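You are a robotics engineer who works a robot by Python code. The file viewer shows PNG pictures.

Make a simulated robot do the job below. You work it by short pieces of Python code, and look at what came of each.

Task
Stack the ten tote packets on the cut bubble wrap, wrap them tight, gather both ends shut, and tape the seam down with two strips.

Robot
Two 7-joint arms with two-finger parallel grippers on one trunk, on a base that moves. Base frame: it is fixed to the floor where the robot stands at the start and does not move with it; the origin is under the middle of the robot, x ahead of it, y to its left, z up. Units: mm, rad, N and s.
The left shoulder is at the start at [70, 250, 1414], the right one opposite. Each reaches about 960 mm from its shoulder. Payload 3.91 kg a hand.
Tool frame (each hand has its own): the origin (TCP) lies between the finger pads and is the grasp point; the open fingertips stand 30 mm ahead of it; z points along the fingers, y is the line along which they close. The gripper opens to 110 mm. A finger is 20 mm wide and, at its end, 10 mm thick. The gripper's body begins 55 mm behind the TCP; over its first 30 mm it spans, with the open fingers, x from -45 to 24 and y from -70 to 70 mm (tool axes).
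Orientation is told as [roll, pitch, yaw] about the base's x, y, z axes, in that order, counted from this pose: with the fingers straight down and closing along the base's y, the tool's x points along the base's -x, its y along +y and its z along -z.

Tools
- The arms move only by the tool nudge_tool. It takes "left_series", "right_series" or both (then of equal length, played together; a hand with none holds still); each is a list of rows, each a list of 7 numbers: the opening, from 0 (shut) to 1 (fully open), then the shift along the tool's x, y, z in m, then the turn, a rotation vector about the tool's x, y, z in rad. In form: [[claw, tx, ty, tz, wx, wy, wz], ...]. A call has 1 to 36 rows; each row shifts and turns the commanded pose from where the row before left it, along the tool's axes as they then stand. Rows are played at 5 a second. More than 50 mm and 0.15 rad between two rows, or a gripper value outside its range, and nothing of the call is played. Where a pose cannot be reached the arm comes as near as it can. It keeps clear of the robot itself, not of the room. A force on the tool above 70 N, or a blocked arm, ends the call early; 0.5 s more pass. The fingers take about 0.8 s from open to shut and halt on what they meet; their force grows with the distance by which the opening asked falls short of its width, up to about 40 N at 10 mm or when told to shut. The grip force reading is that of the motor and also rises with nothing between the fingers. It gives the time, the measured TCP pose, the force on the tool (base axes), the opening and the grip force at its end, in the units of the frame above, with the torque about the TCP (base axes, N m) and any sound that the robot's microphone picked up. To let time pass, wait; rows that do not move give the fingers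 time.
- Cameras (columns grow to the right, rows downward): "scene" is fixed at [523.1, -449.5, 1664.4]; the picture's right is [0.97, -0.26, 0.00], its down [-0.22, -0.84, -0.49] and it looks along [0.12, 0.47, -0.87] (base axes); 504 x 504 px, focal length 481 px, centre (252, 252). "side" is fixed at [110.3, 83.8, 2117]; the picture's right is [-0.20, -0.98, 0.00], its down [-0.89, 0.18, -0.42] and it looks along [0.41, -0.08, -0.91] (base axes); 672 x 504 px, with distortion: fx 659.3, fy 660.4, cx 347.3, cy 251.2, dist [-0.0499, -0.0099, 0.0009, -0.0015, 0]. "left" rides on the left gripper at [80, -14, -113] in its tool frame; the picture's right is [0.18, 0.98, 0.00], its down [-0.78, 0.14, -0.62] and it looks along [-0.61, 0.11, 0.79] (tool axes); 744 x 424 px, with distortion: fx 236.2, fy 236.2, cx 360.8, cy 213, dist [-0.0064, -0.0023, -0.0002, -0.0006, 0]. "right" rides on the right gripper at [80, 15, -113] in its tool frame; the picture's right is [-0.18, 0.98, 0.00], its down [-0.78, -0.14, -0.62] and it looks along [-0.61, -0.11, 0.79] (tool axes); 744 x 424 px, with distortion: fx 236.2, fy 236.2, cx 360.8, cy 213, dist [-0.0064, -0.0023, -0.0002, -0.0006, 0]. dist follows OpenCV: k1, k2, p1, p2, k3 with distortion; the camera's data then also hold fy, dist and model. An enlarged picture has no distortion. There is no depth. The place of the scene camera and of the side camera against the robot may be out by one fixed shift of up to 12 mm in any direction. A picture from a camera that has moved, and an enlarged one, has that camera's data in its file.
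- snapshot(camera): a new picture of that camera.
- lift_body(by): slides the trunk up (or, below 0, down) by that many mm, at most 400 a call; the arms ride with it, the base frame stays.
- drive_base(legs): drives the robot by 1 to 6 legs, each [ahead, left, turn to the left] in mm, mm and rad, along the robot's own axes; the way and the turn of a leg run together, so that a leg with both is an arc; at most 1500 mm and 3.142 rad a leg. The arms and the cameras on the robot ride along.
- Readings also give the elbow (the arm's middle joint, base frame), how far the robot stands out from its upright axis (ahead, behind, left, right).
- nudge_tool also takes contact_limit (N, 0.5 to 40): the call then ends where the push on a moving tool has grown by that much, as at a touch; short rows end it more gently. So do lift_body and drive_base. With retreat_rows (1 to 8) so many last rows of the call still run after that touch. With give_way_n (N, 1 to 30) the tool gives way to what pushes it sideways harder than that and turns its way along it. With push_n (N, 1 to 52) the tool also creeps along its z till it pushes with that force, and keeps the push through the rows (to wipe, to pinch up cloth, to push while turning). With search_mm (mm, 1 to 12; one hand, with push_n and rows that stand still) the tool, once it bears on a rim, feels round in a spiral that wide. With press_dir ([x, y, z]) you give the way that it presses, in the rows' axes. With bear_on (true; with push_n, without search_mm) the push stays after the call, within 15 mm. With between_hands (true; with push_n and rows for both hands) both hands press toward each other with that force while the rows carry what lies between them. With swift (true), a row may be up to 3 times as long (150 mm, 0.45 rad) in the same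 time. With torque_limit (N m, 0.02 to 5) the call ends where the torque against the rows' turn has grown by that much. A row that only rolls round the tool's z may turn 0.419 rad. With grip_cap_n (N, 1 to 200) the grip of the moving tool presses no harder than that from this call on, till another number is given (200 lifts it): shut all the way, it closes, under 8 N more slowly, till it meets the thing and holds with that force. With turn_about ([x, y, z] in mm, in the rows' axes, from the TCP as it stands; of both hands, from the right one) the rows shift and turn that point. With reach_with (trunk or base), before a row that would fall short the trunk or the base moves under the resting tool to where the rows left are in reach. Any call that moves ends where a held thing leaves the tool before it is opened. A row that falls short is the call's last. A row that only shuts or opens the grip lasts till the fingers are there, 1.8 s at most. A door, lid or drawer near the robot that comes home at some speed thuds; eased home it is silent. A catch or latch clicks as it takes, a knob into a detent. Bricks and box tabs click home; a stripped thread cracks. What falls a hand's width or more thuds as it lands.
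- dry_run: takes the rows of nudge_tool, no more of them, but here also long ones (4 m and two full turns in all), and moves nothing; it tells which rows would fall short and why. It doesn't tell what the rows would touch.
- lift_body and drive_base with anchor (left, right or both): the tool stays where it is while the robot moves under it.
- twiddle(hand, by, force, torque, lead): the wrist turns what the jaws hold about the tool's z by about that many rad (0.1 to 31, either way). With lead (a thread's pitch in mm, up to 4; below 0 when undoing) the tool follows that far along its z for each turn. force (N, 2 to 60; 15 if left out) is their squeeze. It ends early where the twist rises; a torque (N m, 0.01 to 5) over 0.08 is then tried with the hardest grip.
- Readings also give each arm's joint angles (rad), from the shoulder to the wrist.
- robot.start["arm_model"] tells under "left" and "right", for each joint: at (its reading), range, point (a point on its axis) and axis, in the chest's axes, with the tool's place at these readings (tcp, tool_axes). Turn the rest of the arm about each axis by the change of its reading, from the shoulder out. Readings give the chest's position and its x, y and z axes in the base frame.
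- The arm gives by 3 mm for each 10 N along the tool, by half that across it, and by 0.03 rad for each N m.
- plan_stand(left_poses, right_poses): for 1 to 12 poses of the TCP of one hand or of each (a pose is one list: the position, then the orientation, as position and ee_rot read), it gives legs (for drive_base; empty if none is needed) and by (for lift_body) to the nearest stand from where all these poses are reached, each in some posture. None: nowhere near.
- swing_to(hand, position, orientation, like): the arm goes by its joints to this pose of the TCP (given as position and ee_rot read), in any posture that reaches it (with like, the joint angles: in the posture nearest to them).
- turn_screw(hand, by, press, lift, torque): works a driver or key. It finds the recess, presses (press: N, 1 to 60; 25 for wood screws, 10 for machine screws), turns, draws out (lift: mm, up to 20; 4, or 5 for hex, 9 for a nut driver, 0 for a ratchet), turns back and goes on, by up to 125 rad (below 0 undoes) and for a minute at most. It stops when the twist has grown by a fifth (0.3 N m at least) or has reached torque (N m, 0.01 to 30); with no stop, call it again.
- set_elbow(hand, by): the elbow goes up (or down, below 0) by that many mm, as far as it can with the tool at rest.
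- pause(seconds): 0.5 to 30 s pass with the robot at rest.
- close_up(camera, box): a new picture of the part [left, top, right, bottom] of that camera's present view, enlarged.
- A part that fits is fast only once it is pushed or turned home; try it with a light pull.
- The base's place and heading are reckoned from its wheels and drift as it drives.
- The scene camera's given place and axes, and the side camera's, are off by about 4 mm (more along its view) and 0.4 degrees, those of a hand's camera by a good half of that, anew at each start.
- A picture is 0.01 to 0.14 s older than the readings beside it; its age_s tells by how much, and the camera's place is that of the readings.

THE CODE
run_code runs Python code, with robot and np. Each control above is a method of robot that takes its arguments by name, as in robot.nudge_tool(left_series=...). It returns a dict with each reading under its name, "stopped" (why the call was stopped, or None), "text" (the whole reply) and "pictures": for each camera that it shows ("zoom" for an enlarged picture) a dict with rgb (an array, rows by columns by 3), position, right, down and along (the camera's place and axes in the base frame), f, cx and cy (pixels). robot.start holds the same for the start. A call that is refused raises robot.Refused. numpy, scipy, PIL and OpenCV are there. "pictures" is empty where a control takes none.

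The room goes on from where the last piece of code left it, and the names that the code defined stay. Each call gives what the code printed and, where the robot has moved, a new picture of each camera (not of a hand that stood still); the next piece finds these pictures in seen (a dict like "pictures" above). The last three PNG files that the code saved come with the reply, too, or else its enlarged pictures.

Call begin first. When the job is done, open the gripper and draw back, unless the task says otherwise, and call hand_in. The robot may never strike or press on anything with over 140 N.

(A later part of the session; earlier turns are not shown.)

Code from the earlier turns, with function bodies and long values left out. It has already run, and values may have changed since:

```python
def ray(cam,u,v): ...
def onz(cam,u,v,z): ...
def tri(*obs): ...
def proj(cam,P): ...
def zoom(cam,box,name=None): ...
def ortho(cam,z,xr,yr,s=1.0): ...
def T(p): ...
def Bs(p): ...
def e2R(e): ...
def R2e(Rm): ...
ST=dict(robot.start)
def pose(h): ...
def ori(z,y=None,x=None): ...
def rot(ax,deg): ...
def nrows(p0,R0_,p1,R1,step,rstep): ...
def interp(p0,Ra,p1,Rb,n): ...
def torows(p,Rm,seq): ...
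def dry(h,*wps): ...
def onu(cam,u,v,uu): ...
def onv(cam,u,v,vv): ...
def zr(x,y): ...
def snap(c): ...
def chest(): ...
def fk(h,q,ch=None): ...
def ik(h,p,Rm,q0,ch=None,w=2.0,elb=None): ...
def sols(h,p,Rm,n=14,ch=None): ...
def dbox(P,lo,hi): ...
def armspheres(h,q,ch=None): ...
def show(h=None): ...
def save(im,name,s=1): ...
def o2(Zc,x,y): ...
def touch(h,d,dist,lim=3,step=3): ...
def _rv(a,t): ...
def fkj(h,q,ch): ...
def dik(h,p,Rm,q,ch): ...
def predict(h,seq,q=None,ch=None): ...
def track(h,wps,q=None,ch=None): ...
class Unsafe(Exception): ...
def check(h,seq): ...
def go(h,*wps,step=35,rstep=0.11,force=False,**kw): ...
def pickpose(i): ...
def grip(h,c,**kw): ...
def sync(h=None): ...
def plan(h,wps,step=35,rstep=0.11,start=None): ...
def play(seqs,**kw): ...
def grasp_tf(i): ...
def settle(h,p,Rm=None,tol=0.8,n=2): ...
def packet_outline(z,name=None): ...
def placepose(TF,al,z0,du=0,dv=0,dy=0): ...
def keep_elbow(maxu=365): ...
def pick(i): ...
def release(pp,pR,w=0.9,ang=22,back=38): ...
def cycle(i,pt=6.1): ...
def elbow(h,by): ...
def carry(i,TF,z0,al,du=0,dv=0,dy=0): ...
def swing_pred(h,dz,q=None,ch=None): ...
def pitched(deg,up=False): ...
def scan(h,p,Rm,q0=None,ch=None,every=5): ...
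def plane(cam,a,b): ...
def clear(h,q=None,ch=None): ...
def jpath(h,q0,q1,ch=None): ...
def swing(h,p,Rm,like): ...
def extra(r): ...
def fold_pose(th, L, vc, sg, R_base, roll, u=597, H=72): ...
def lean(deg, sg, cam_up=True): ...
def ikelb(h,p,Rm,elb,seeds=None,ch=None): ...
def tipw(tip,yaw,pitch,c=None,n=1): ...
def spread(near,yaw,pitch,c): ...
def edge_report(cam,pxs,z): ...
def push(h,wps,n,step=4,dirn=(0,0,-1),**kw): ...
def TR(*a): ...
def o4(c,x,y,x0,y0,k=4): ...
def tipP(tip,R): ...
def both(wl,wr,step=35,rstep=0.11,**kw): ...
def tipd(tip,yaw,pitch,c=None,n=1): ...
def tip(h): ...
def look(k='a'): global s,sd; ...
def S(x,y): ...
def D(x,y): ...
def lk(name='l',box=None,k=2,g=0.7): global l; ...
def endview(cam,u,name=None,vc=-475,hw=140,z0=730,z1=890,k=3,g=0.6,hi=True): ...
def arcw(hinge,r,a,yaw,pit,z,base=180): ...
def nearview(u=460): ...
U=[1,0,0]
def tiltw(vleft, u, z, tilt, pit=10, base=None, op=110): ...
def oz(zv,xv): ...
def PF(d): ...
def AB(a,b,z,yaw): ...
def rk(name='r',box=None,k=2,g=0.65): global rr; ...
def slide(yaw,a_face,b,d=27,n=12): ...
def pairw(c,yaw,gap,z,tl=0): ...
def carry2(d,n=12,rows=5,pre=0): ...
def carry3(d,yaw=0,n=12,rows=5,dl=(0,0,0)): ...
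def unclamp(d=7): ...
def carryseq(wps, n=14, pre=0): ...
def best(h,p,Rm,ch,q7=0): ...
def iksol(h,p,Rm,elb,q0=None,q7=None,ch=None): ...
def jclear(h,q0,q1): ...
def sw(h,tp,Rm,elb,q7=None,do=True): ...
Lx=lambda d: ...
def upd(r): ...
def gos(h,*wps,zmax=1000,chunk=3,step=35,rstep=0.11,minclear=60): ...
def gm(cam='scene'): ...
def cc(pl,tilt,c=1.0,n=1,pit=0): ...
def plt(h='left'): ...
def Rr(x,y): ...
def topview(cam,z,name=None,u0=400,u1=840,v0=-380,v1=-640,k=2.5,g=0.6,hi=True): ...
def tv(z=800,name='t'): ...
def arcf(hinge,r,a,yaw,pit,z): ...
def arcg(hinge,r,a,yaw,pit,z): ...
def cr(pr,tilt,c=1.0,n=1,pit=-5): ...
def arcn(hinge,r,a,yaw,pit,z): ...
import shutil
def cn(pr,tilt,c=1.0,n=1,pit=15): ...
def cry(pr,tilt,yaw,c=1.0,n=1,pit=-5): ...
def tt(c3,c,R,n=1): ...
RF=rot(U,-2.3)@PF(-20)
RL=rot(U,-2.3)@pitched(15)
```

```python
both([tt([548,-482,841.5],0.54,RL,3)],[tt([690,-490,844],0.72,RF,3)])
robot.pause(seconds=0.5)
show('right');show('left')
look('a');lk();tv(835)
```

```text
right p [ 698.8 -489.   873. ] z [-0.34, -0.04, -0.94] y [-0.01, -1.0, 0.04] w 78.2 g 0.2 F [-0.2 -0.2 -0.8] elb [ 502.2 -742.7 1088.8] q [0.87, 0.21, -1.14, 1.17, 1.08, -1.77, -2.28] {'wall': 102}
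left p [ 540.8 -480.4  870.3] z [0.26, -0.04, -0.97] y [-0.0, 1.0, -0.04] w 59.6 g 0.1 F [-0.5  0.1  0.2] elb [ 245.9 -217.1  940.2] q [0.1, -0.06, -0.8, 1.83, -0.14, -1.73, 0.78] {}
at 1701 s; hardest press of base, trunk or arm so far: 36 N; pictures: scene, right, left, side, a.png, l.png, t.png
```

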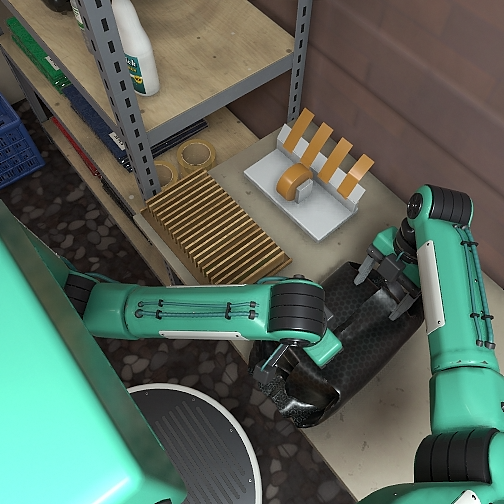

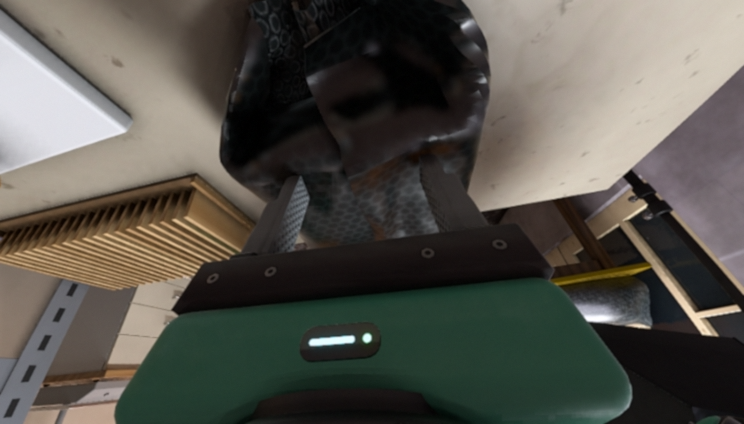

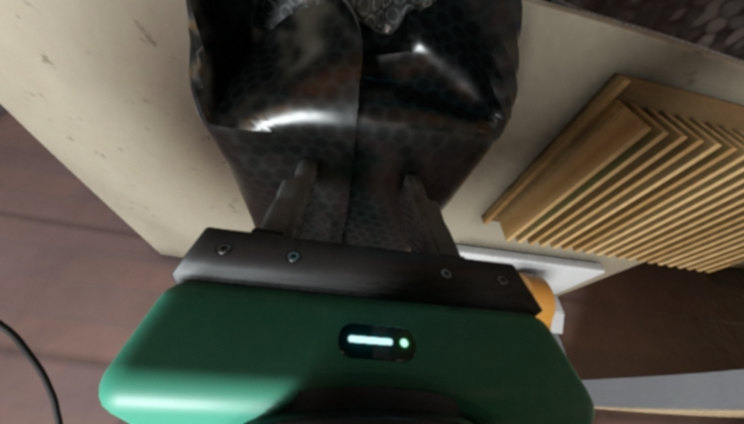

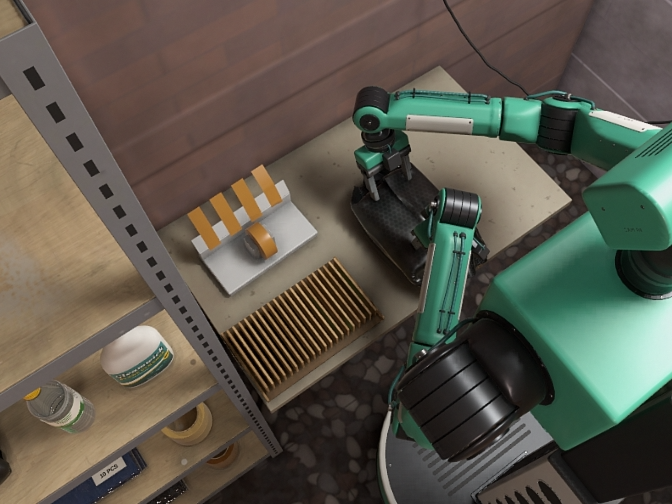

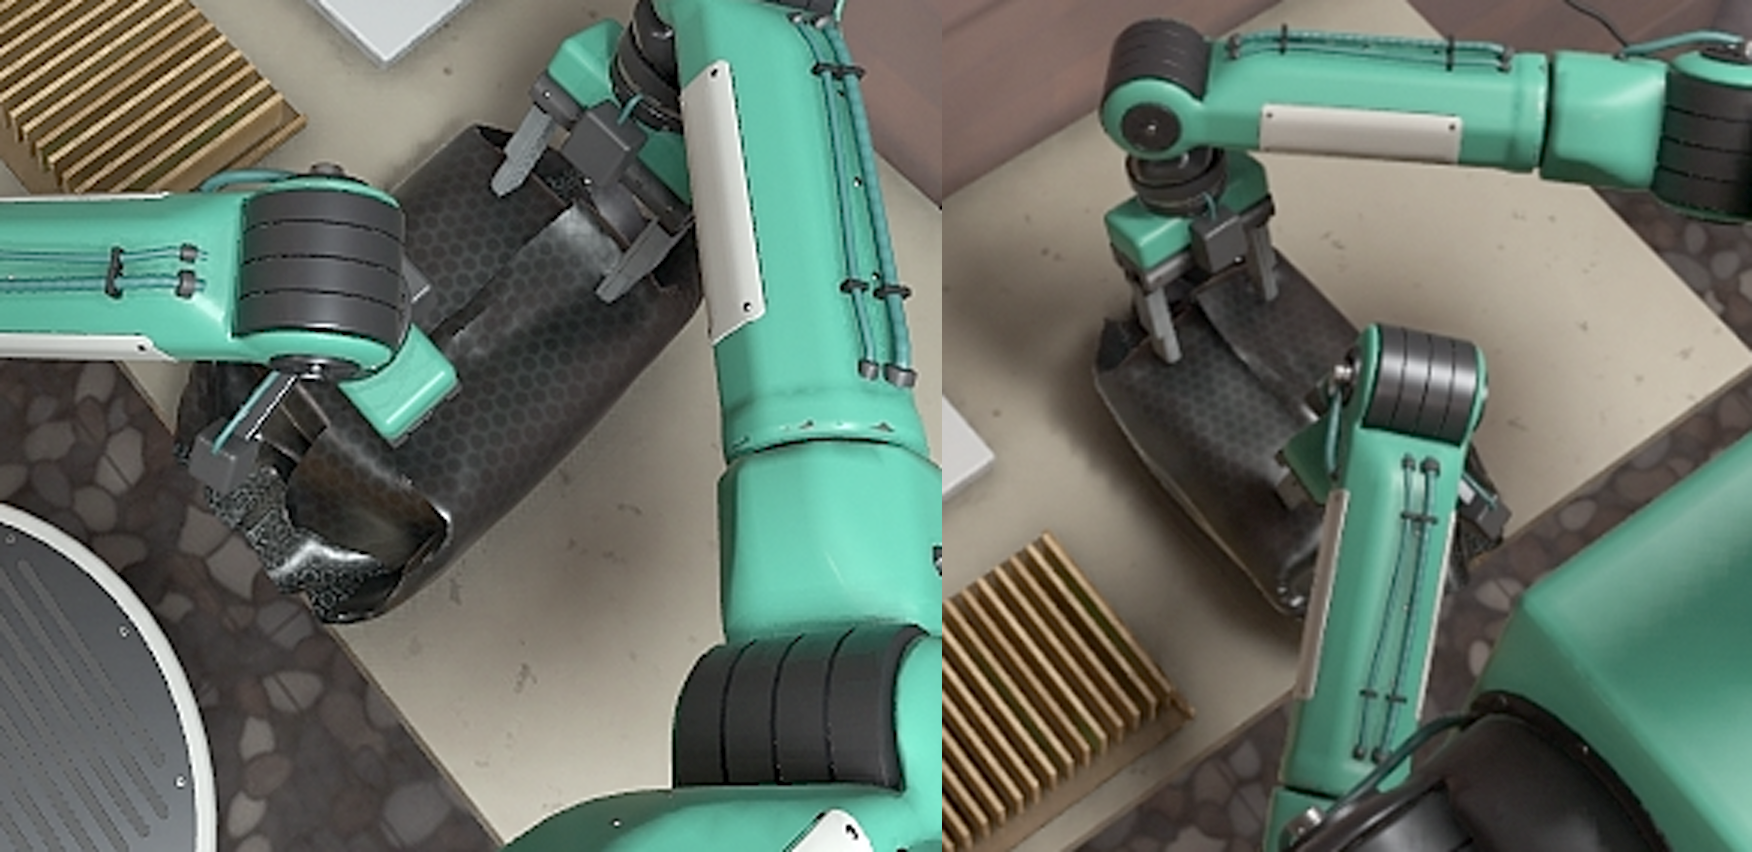

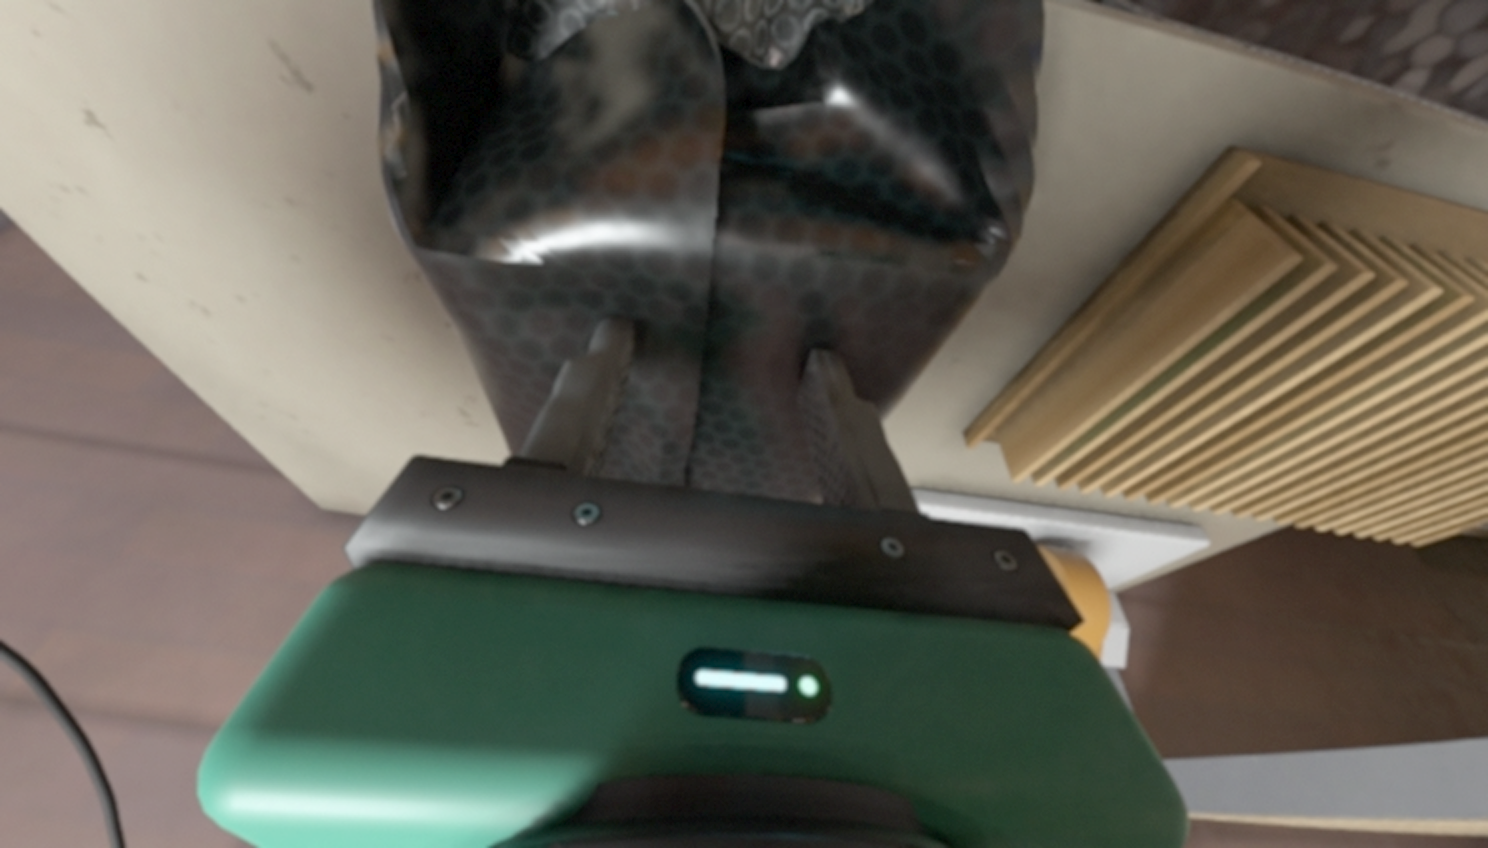

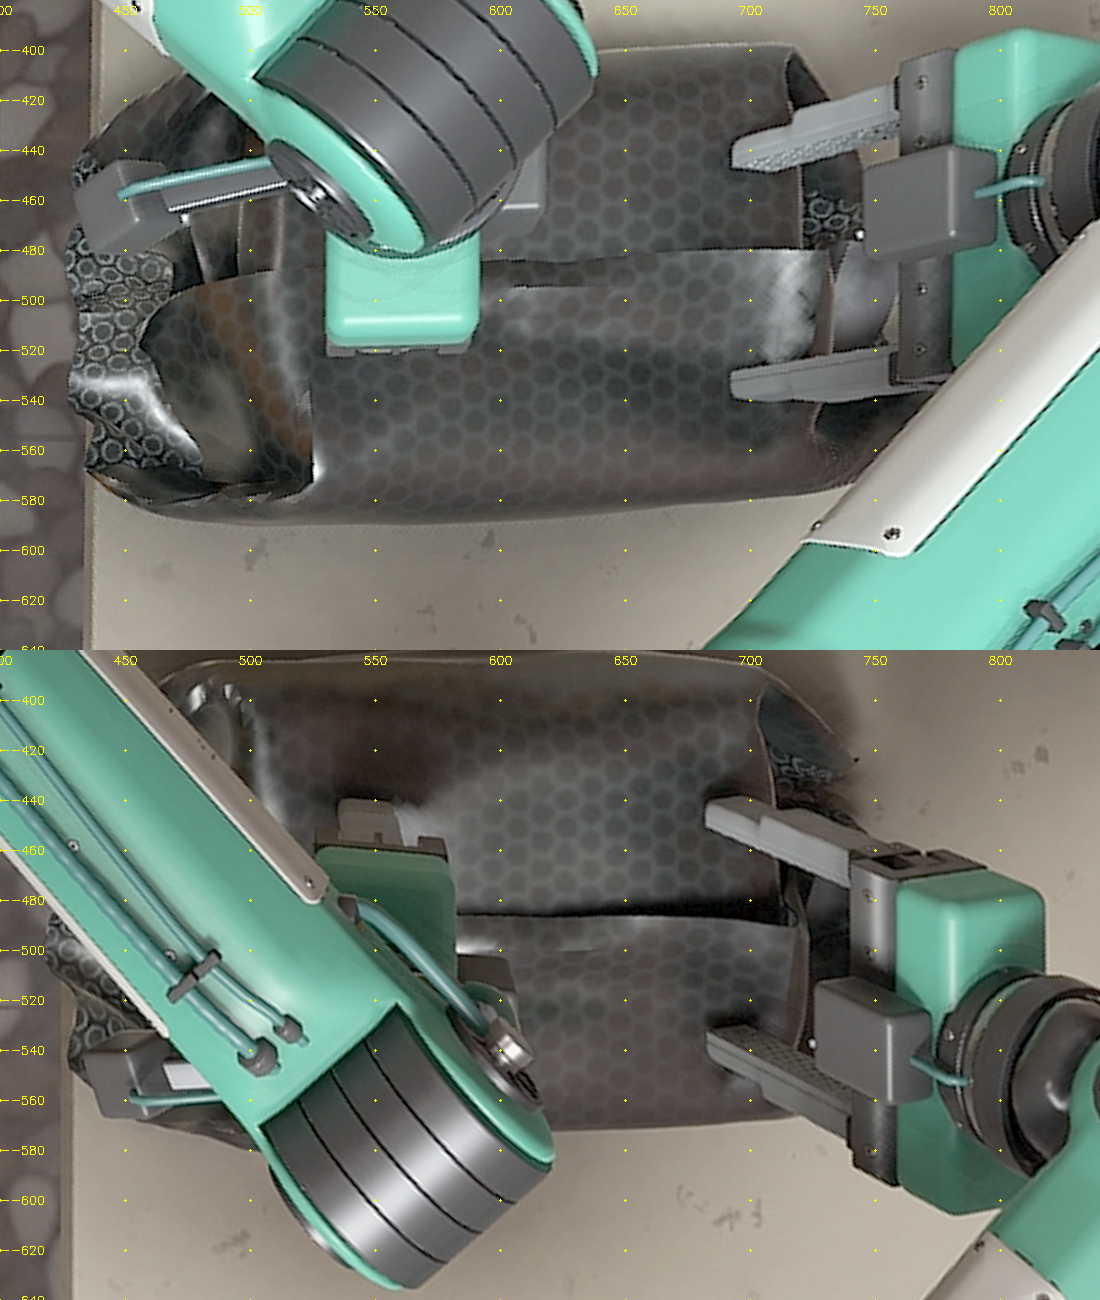

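```python
def two(pr,pl,base,n=1):
    # inner fingertip points of right and left finger; base = untilted orientation
    pr,pl=np.array(pr,float),np.array(pl,float);d=pl-pr;w=np.linalg.norm(d)
    R=rot(U,np.degrees(np.arctan2(d[2],d[1])))@base
    return (tipP((pr+pl)/2,R),R,min(1,w/110),n)
BL,BR=pitched(15),PF(-20)
both([two([548,-511,843],[548,-452,848],BL,2),two([548,-511,843],[548,-430,846],BL,3)],
     [two([690,-529,845],[690,-450,851],BR,2),two([690,-529,845],[690,-428,849],BR,3)])
r=go('left',two([548,-511,843],[548,-430,830],BL,8),contact_limit=1.2);print(plt());show('left')
r=go('right',two([690,-529,845],[690,-428,833],BR,8),contact_limit=1.2);show('right')
def prt():
    p,R=pose('right');w=ST['right_opening'] if 'right_opening' in ST else None
    return p,R,w
print([k for k in ST.keys()])
look('a');lk()
```

```text
(array([ 548.7, -430.6,  830.9]), array([ 548.4, -511.5,  843.7]))
left p [ 540.8 -466.5  865.9] z [0.26, -0.15, -0.95] y [0.0, 0.99, -0.16] w 81.9 g 0.2 F [-0.  -0.1 -0.3] elb [ 226.2 -197.7  936.1] q [0.05, -0.02, -0.74, 1.88, -0.04, -1.63, 0.75] {}
MSG ["stopped in row 7 (right hand): the force on the tool changed by as much as was asked; the commanded pose now lies on the row's line, as far along as the tool got"]
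right p [ 700.4 -475.7  871.4] z [-0.34, -0.07, -0.94] y [-0.0, -1.0, 0.07] w 101.0 g 0.0 F [ 0.4 -0.4  0.8] elb [ 506.5 -726.9 1088.5] q [0.88, 0.17, -1.16, 1.14, 1.06, -1.78, -2.27] {'wall': 101}
['stopped', 'text', 't', 'left_position', 'left_ee_rot', 'left_force', 'left_moment', 'left_width', 'left_grip_force', 'left_joint angles', 'left_elbow', 'right_position', 'right_ee_rot', 'right_force', 'right_moment', 'right_width', 'right_grip_force', 'right_joint angles', 'right_elbow', 'trunk travel left (down, up)', 'robot x, y, heading', 'stands out', 'chest position', 'chest axes', 'pictures', 'arm_model', "right joints allow a turn about the tool's z of", "left joints allow a turn about the tool's z of", 'stopped in row 3 (left hand)', 'the left forearm leant on something, up to 14 N', 'stops so far', 'stopped in leg 2', 'stopped in row 9 (right hand)', 'stopped in row 7 (right hand)', 'left_mean force', 'right_mean force', 'stopped in row 9 (left hand)', 'stopped in row 8 (right hand)', 'stopped in row 5 (right hand)', 'stopped in row 6 (right hand)', 'left hand out of reach, approached as far as the arm can', 'stopped in row 12 (left hand)', 'right hand out of reach, approached as far as the arm can', 'stopped in row 6 (left hand)', 'stopped in row 3 (right hand)', 'stopped in row 8 (left hand)', 'stopped in row 10 (right hand)', 'stopped in row 22 (right hand)', 'the left forearm leant on something, up to 40 N', 'hardest press of base, trunk or arm so far', 'the left forearm leant on something, up to 29 N', 'the left forearm leant on something, up to 26 N', 'stopped in row 5 (left hand)', 'the left forearm leant on something, up to 6 N', 'stopped in row 11 (right hand)']
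at 1707 s; hardest press of base, trunk or arm so far: 36 N; pictures: scene, right, left, side, a.png, l.png
```

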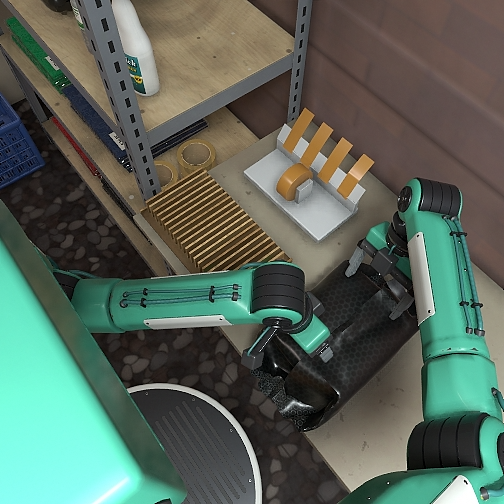

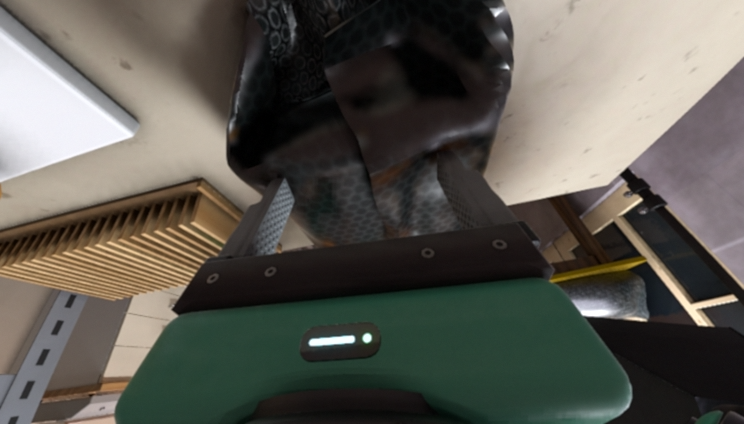

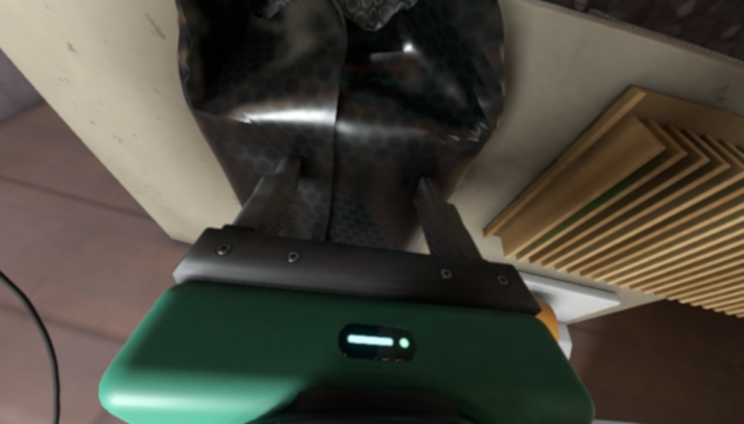

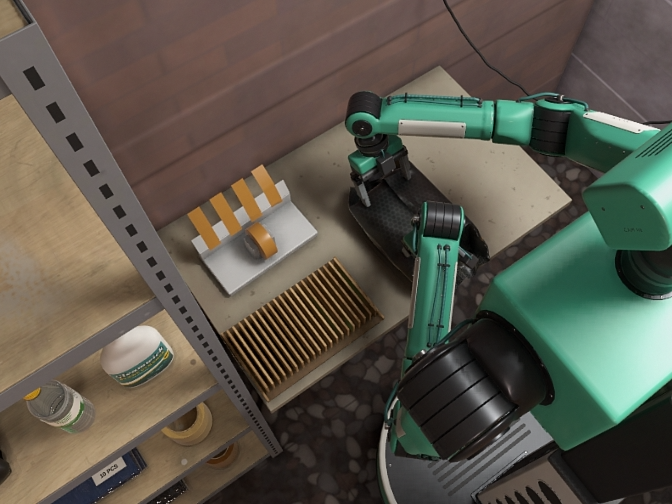

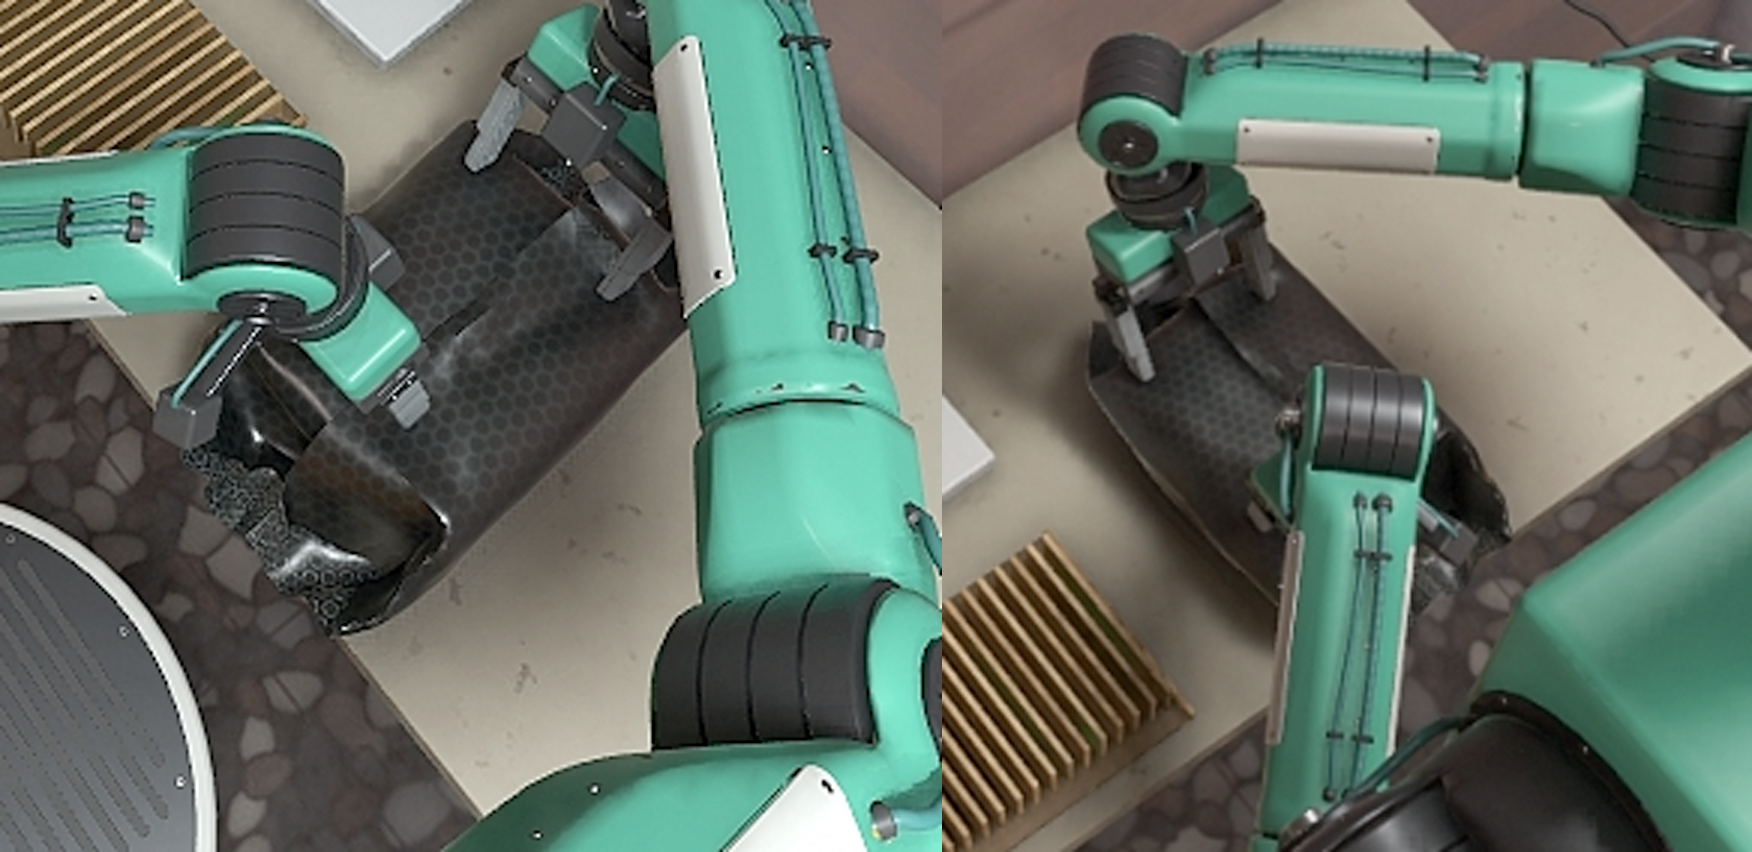

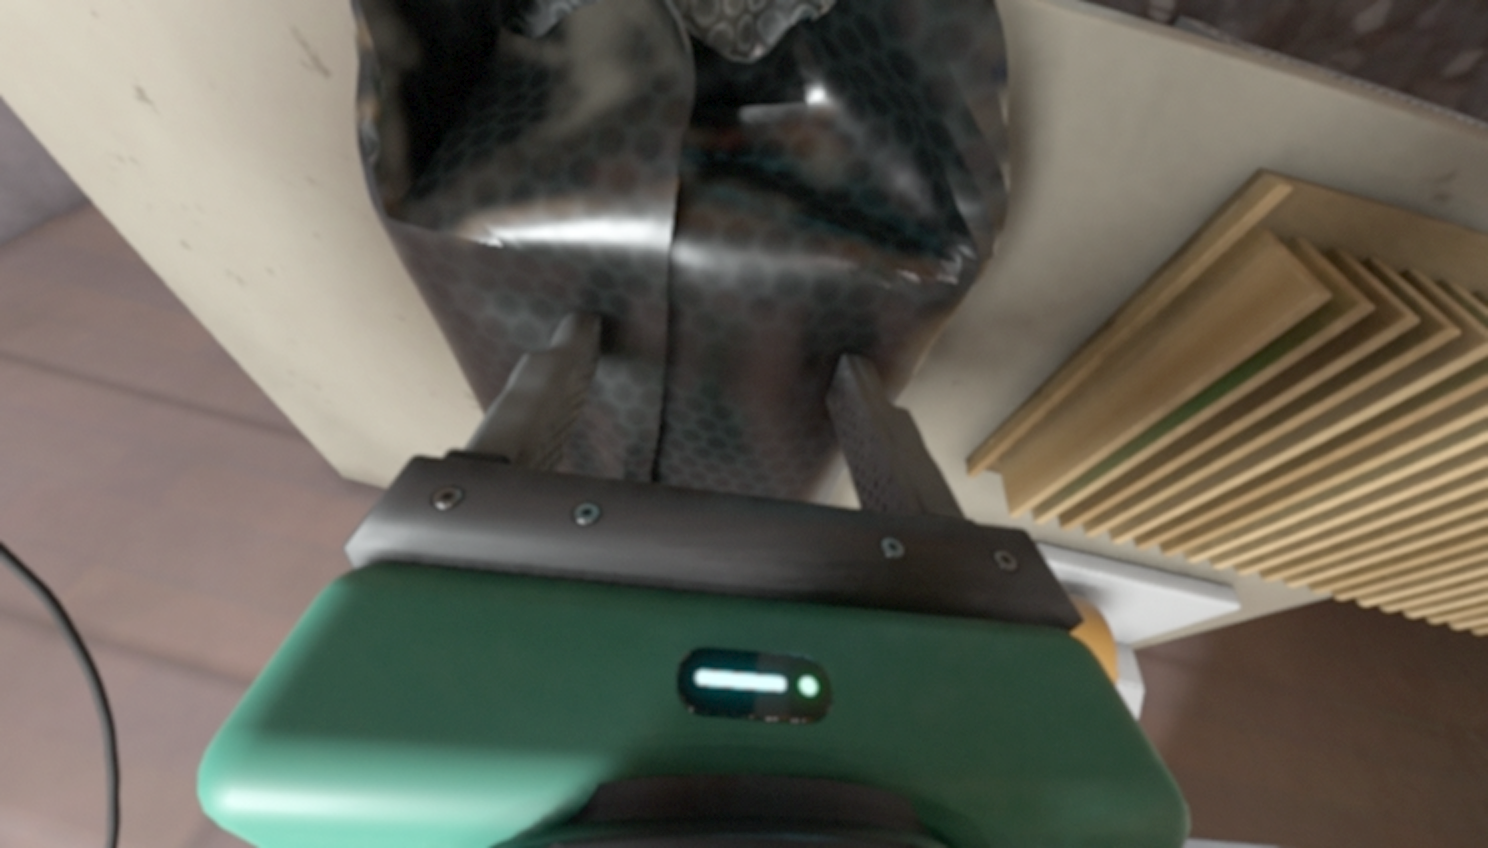

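```python
def fp(h):
    p,R=pose(h);w=ST[h+'_width'];y=R[:,1]*np.sign(R[1,1]);t=p+30*R[:,2];return np.round(t-w/2*y,1),np.round(t+w/2*y,1)
print(fp('left'),fp('right'))
both([two([548,-511,844],[548,-450,834],BL,4)],[two([690,-529,846],[690,-445,838.5],BR,4)])
print(fp('left'),fp('right'));show('left');show('right')
look('a');lk();tv(835)
```

```text
(array([ 548.6, -511.6,  843.6]), array([ 549. , -430.7,  830.8])) (array([ 690.2, -528.2,  846.9]), array([ 690.4, -427.4,  839.5]))
(array([ 547. , -509.7,  844.6]), array([ 547.2, -448.6,  834.9])) (array([ 689.7, -532.3,  846.7]), array([ 689.8, -448.2,  839.3]))
left p [ 539.3 -474.6  868.4] z [0.26, -0.15, -0.95] y [0.0, 0.99, -0.16] w 61.9 g 0.5 F [-0.4  0.8  0.7] elb [ 227.8 -205.   937.9] q [0.05, -0.04, -0.74, 1.87, -0.06, -1.64, 0.76] {}
right p [ 700.  -487.8  871.1] z [-0.34, -0.08, -0.94] y [-0.0, -1.0, 0.09] w 84.5 g 0.1 F [-0.   0.2  2.1] elb [ 505.6 -735.3 1093. ] q [0.88, 0.19, -1.16, 1.15, 1.06, -1.79, -2.27] {'wall': 101}
at 1708 s; hardest press of base, trunk or arm so far: 36 N; pictures: scene, right, left, side, a.png, l.png, t.png
```

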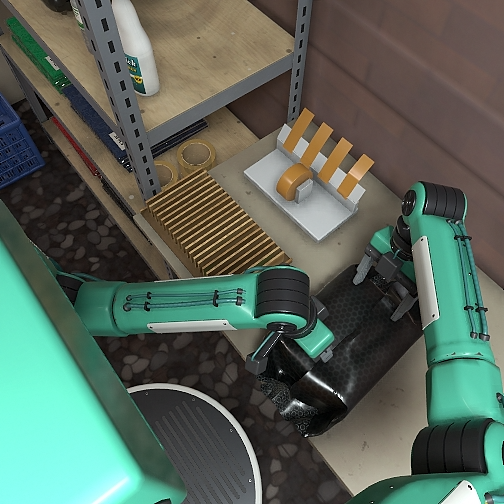

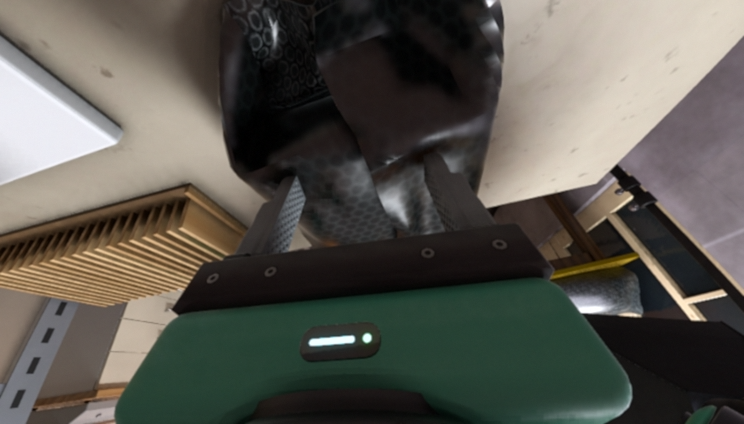

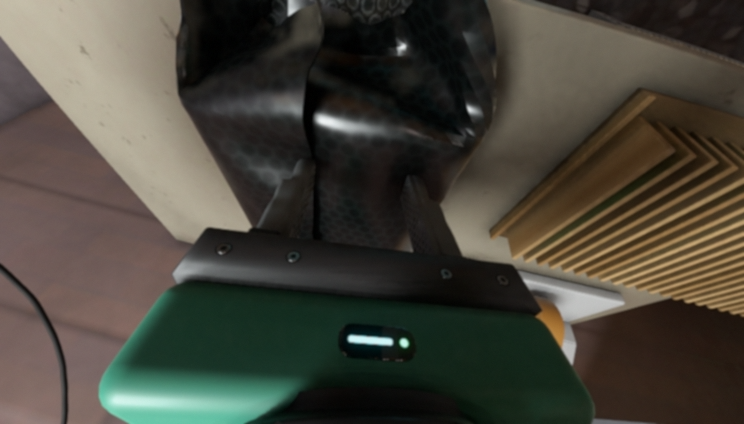

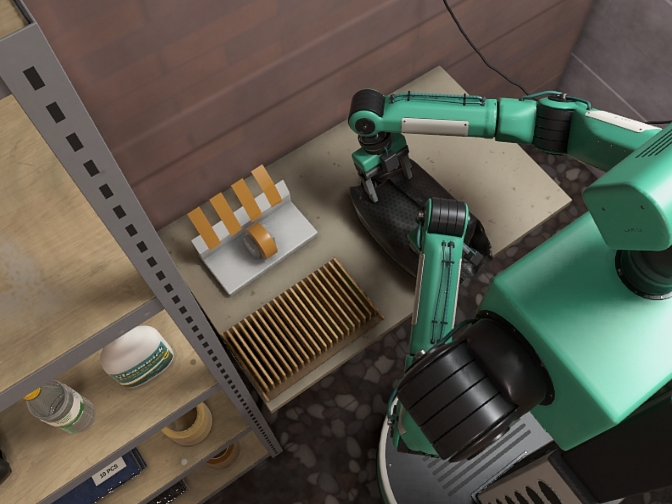

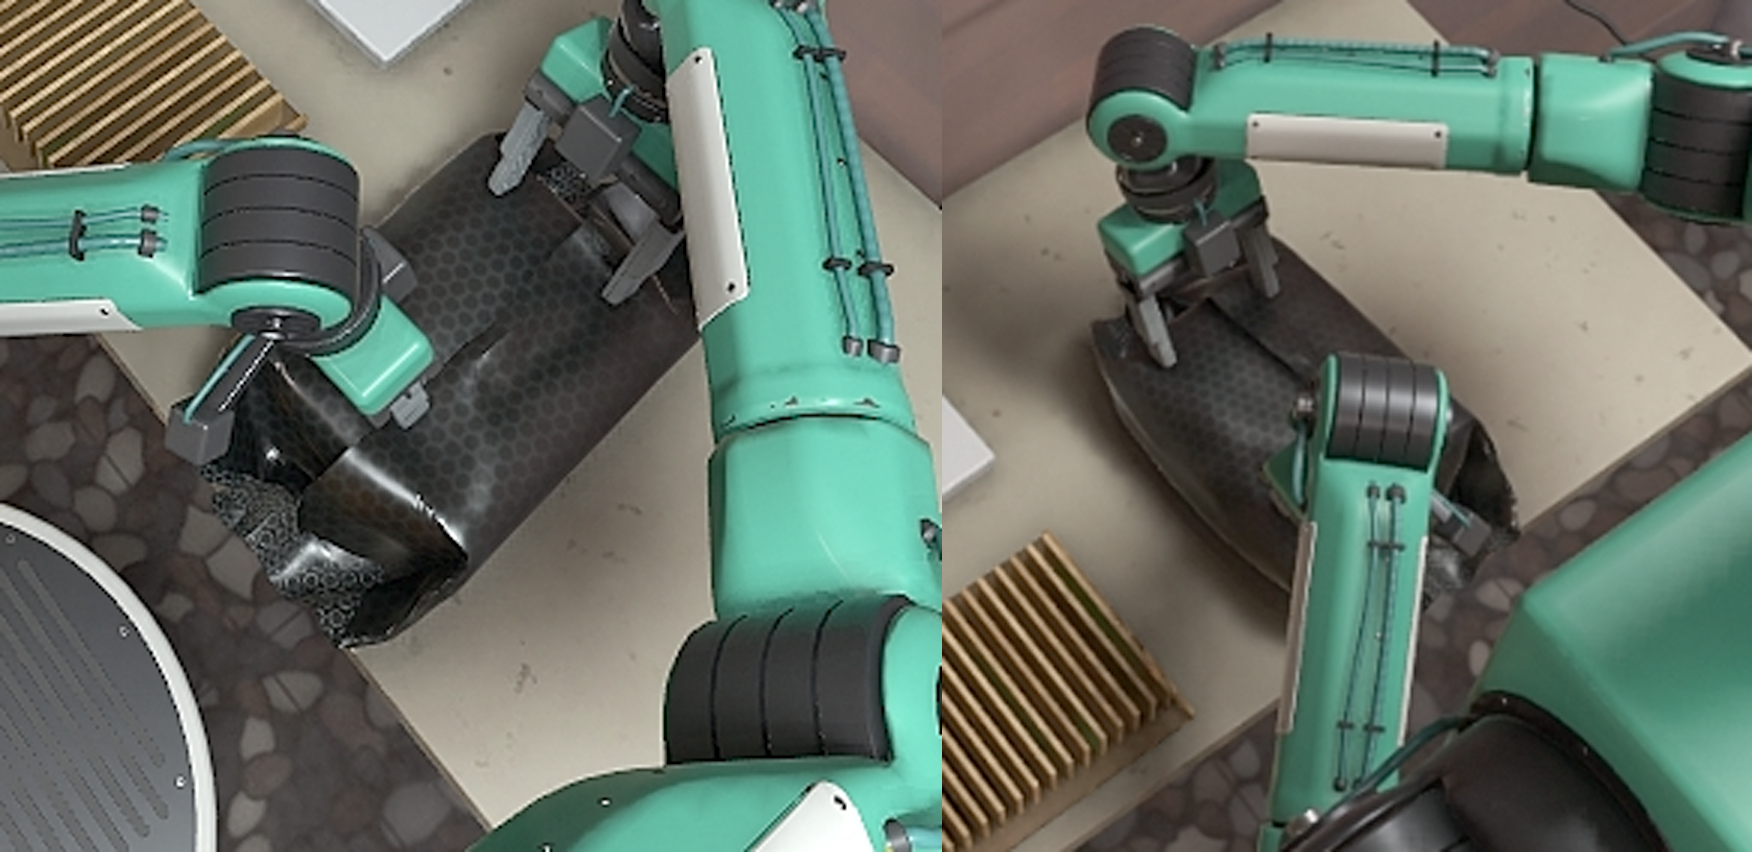

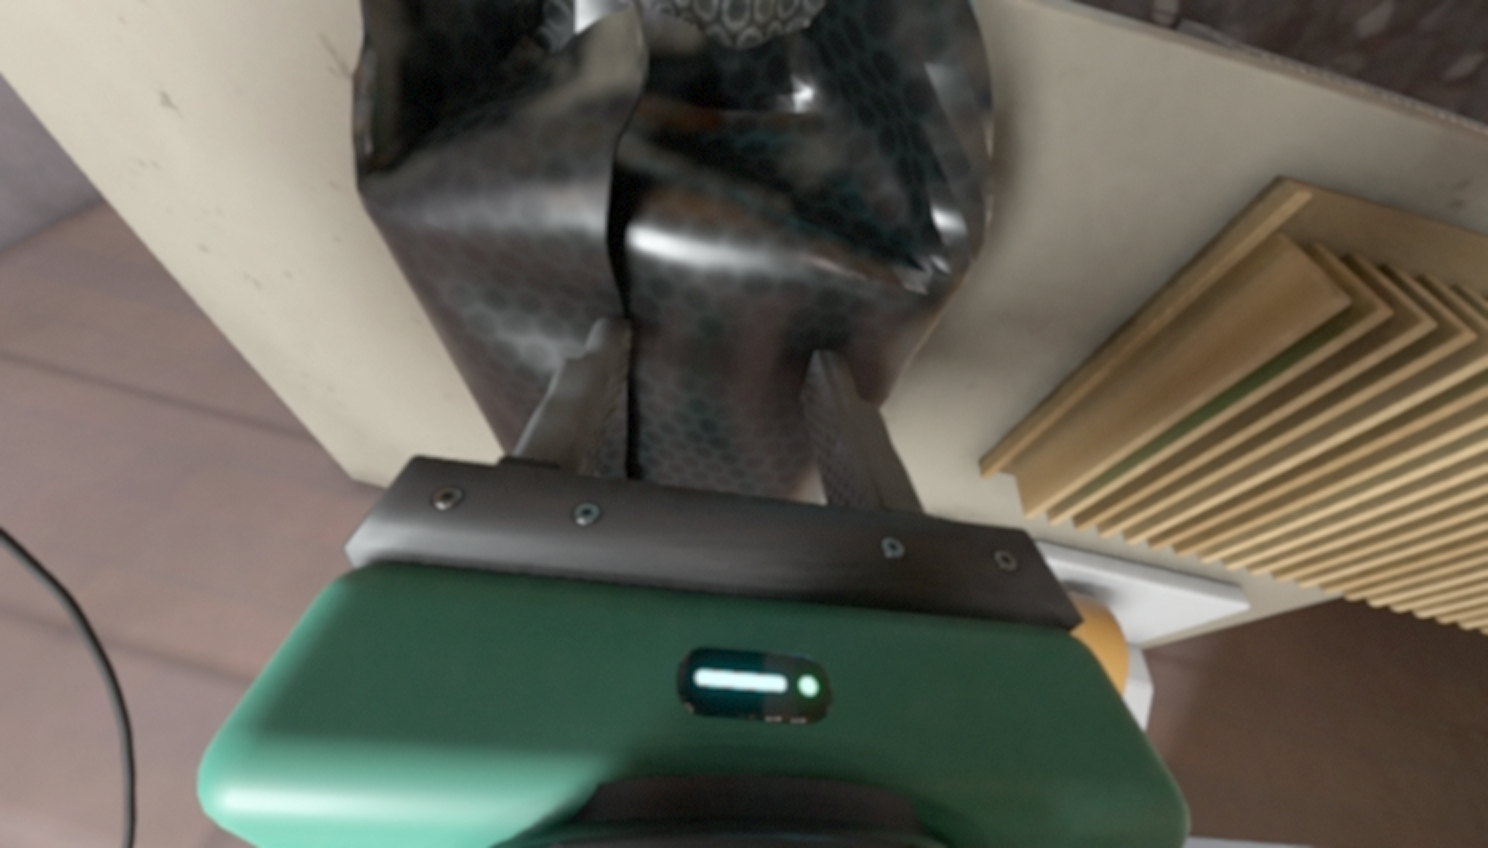

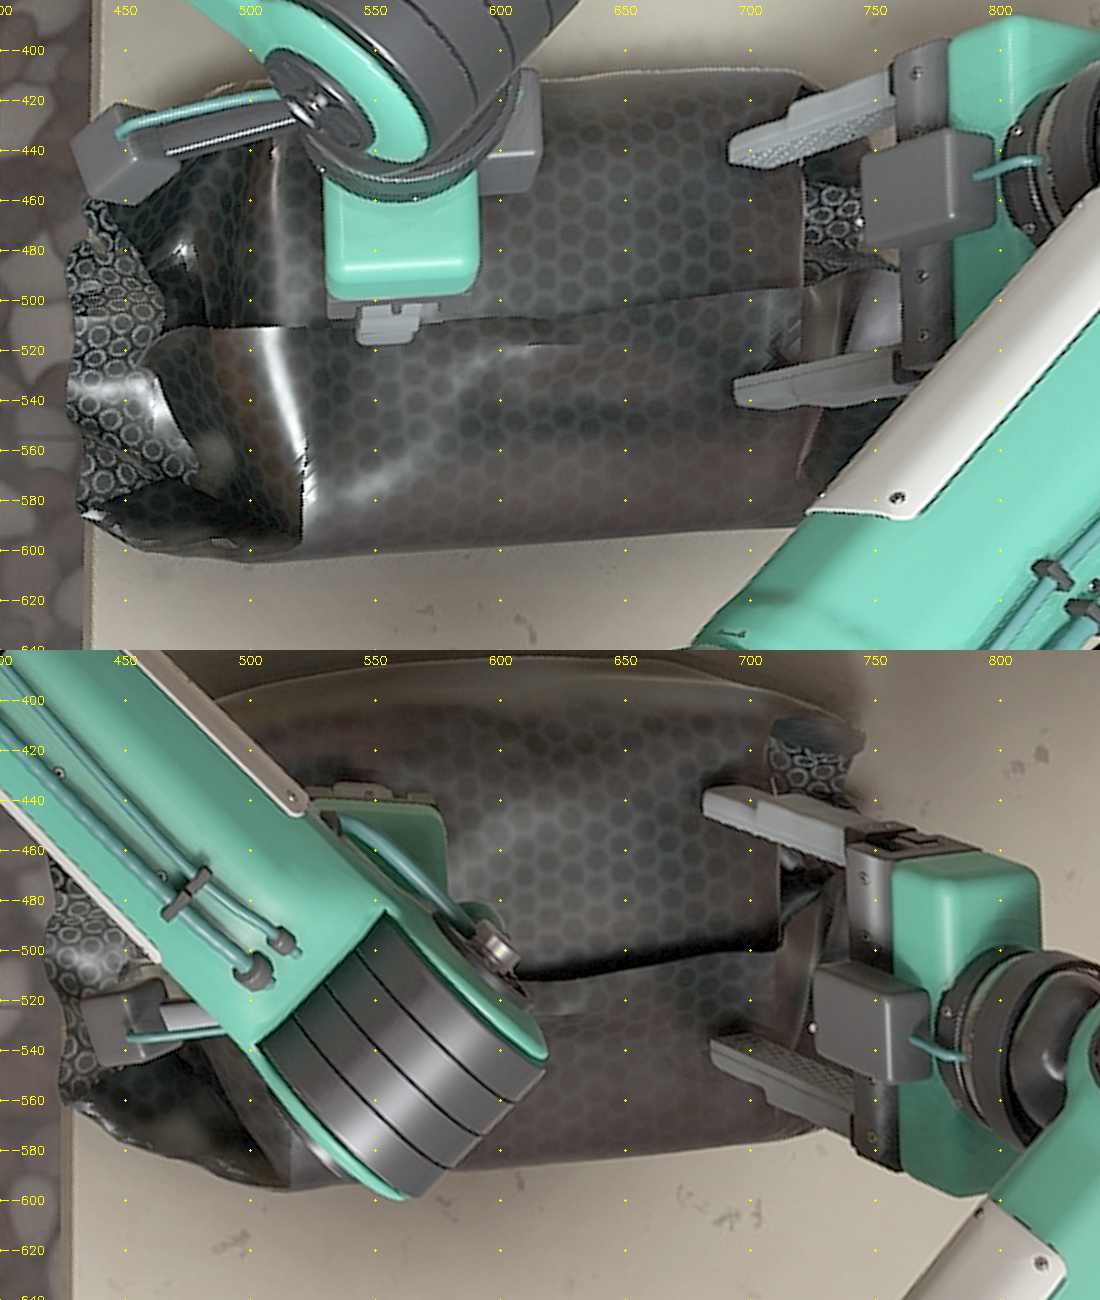

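```python
go('right',two([690,-531,847],[690,-447,841],BR,2))
go('left',two([548,-511,856],[548,-449,835],BL,3),two([548,-548,855],[548,-449,835],BL,4))
r=go('left',two([548,-548,836],[548,-449,834.5],BL,10),contact_limit=1.2)
print(fp('left'),fp('right'));show('left');show('right')
look('a');lk()
```

```text
MSG ["stopped in row 10 (left hand): the force on the tool changed by as much as was asked; the commanded pose now lies on the row's line, as far along as the tool got"]
(array([ 549.3, -548. ,  840.7]), array([ 549.8, -451. ,  836. ])) (array([ 689.4, -532.1,  846.3]), array([ 689.5, -447.8,  840. ]))
left p [ 541.7 -498.   867.3] z [0.26, -0.05, -0.96] y [0.0, 1.0, -0.05] w 97.1 g 0.2 F [ 0.6 -0.2  0.9] elb [ 248.7 -228.   943.6] q [0.1, -0.1, -0.81, 1.79, -0.16, -1.7, 0.78] {}
right p [ 699.8 -487.8  871.2] z [-0.35, -0.07, -0.94] y [-0.0, -1.0, 0.07] w 84.5 g 0.1 F [ 1.  -0.5  0.3] elb [ 502.3 -732.8 1090.1] q [0.88, 0.19, -1.15, 1.15, 1.07, -1.79, -2.28] {'wall': 100}
at 1713 s; hardest press of base, trunk or arm so far: 36 N; pictures: scene, left, side, a.png, l.png
```

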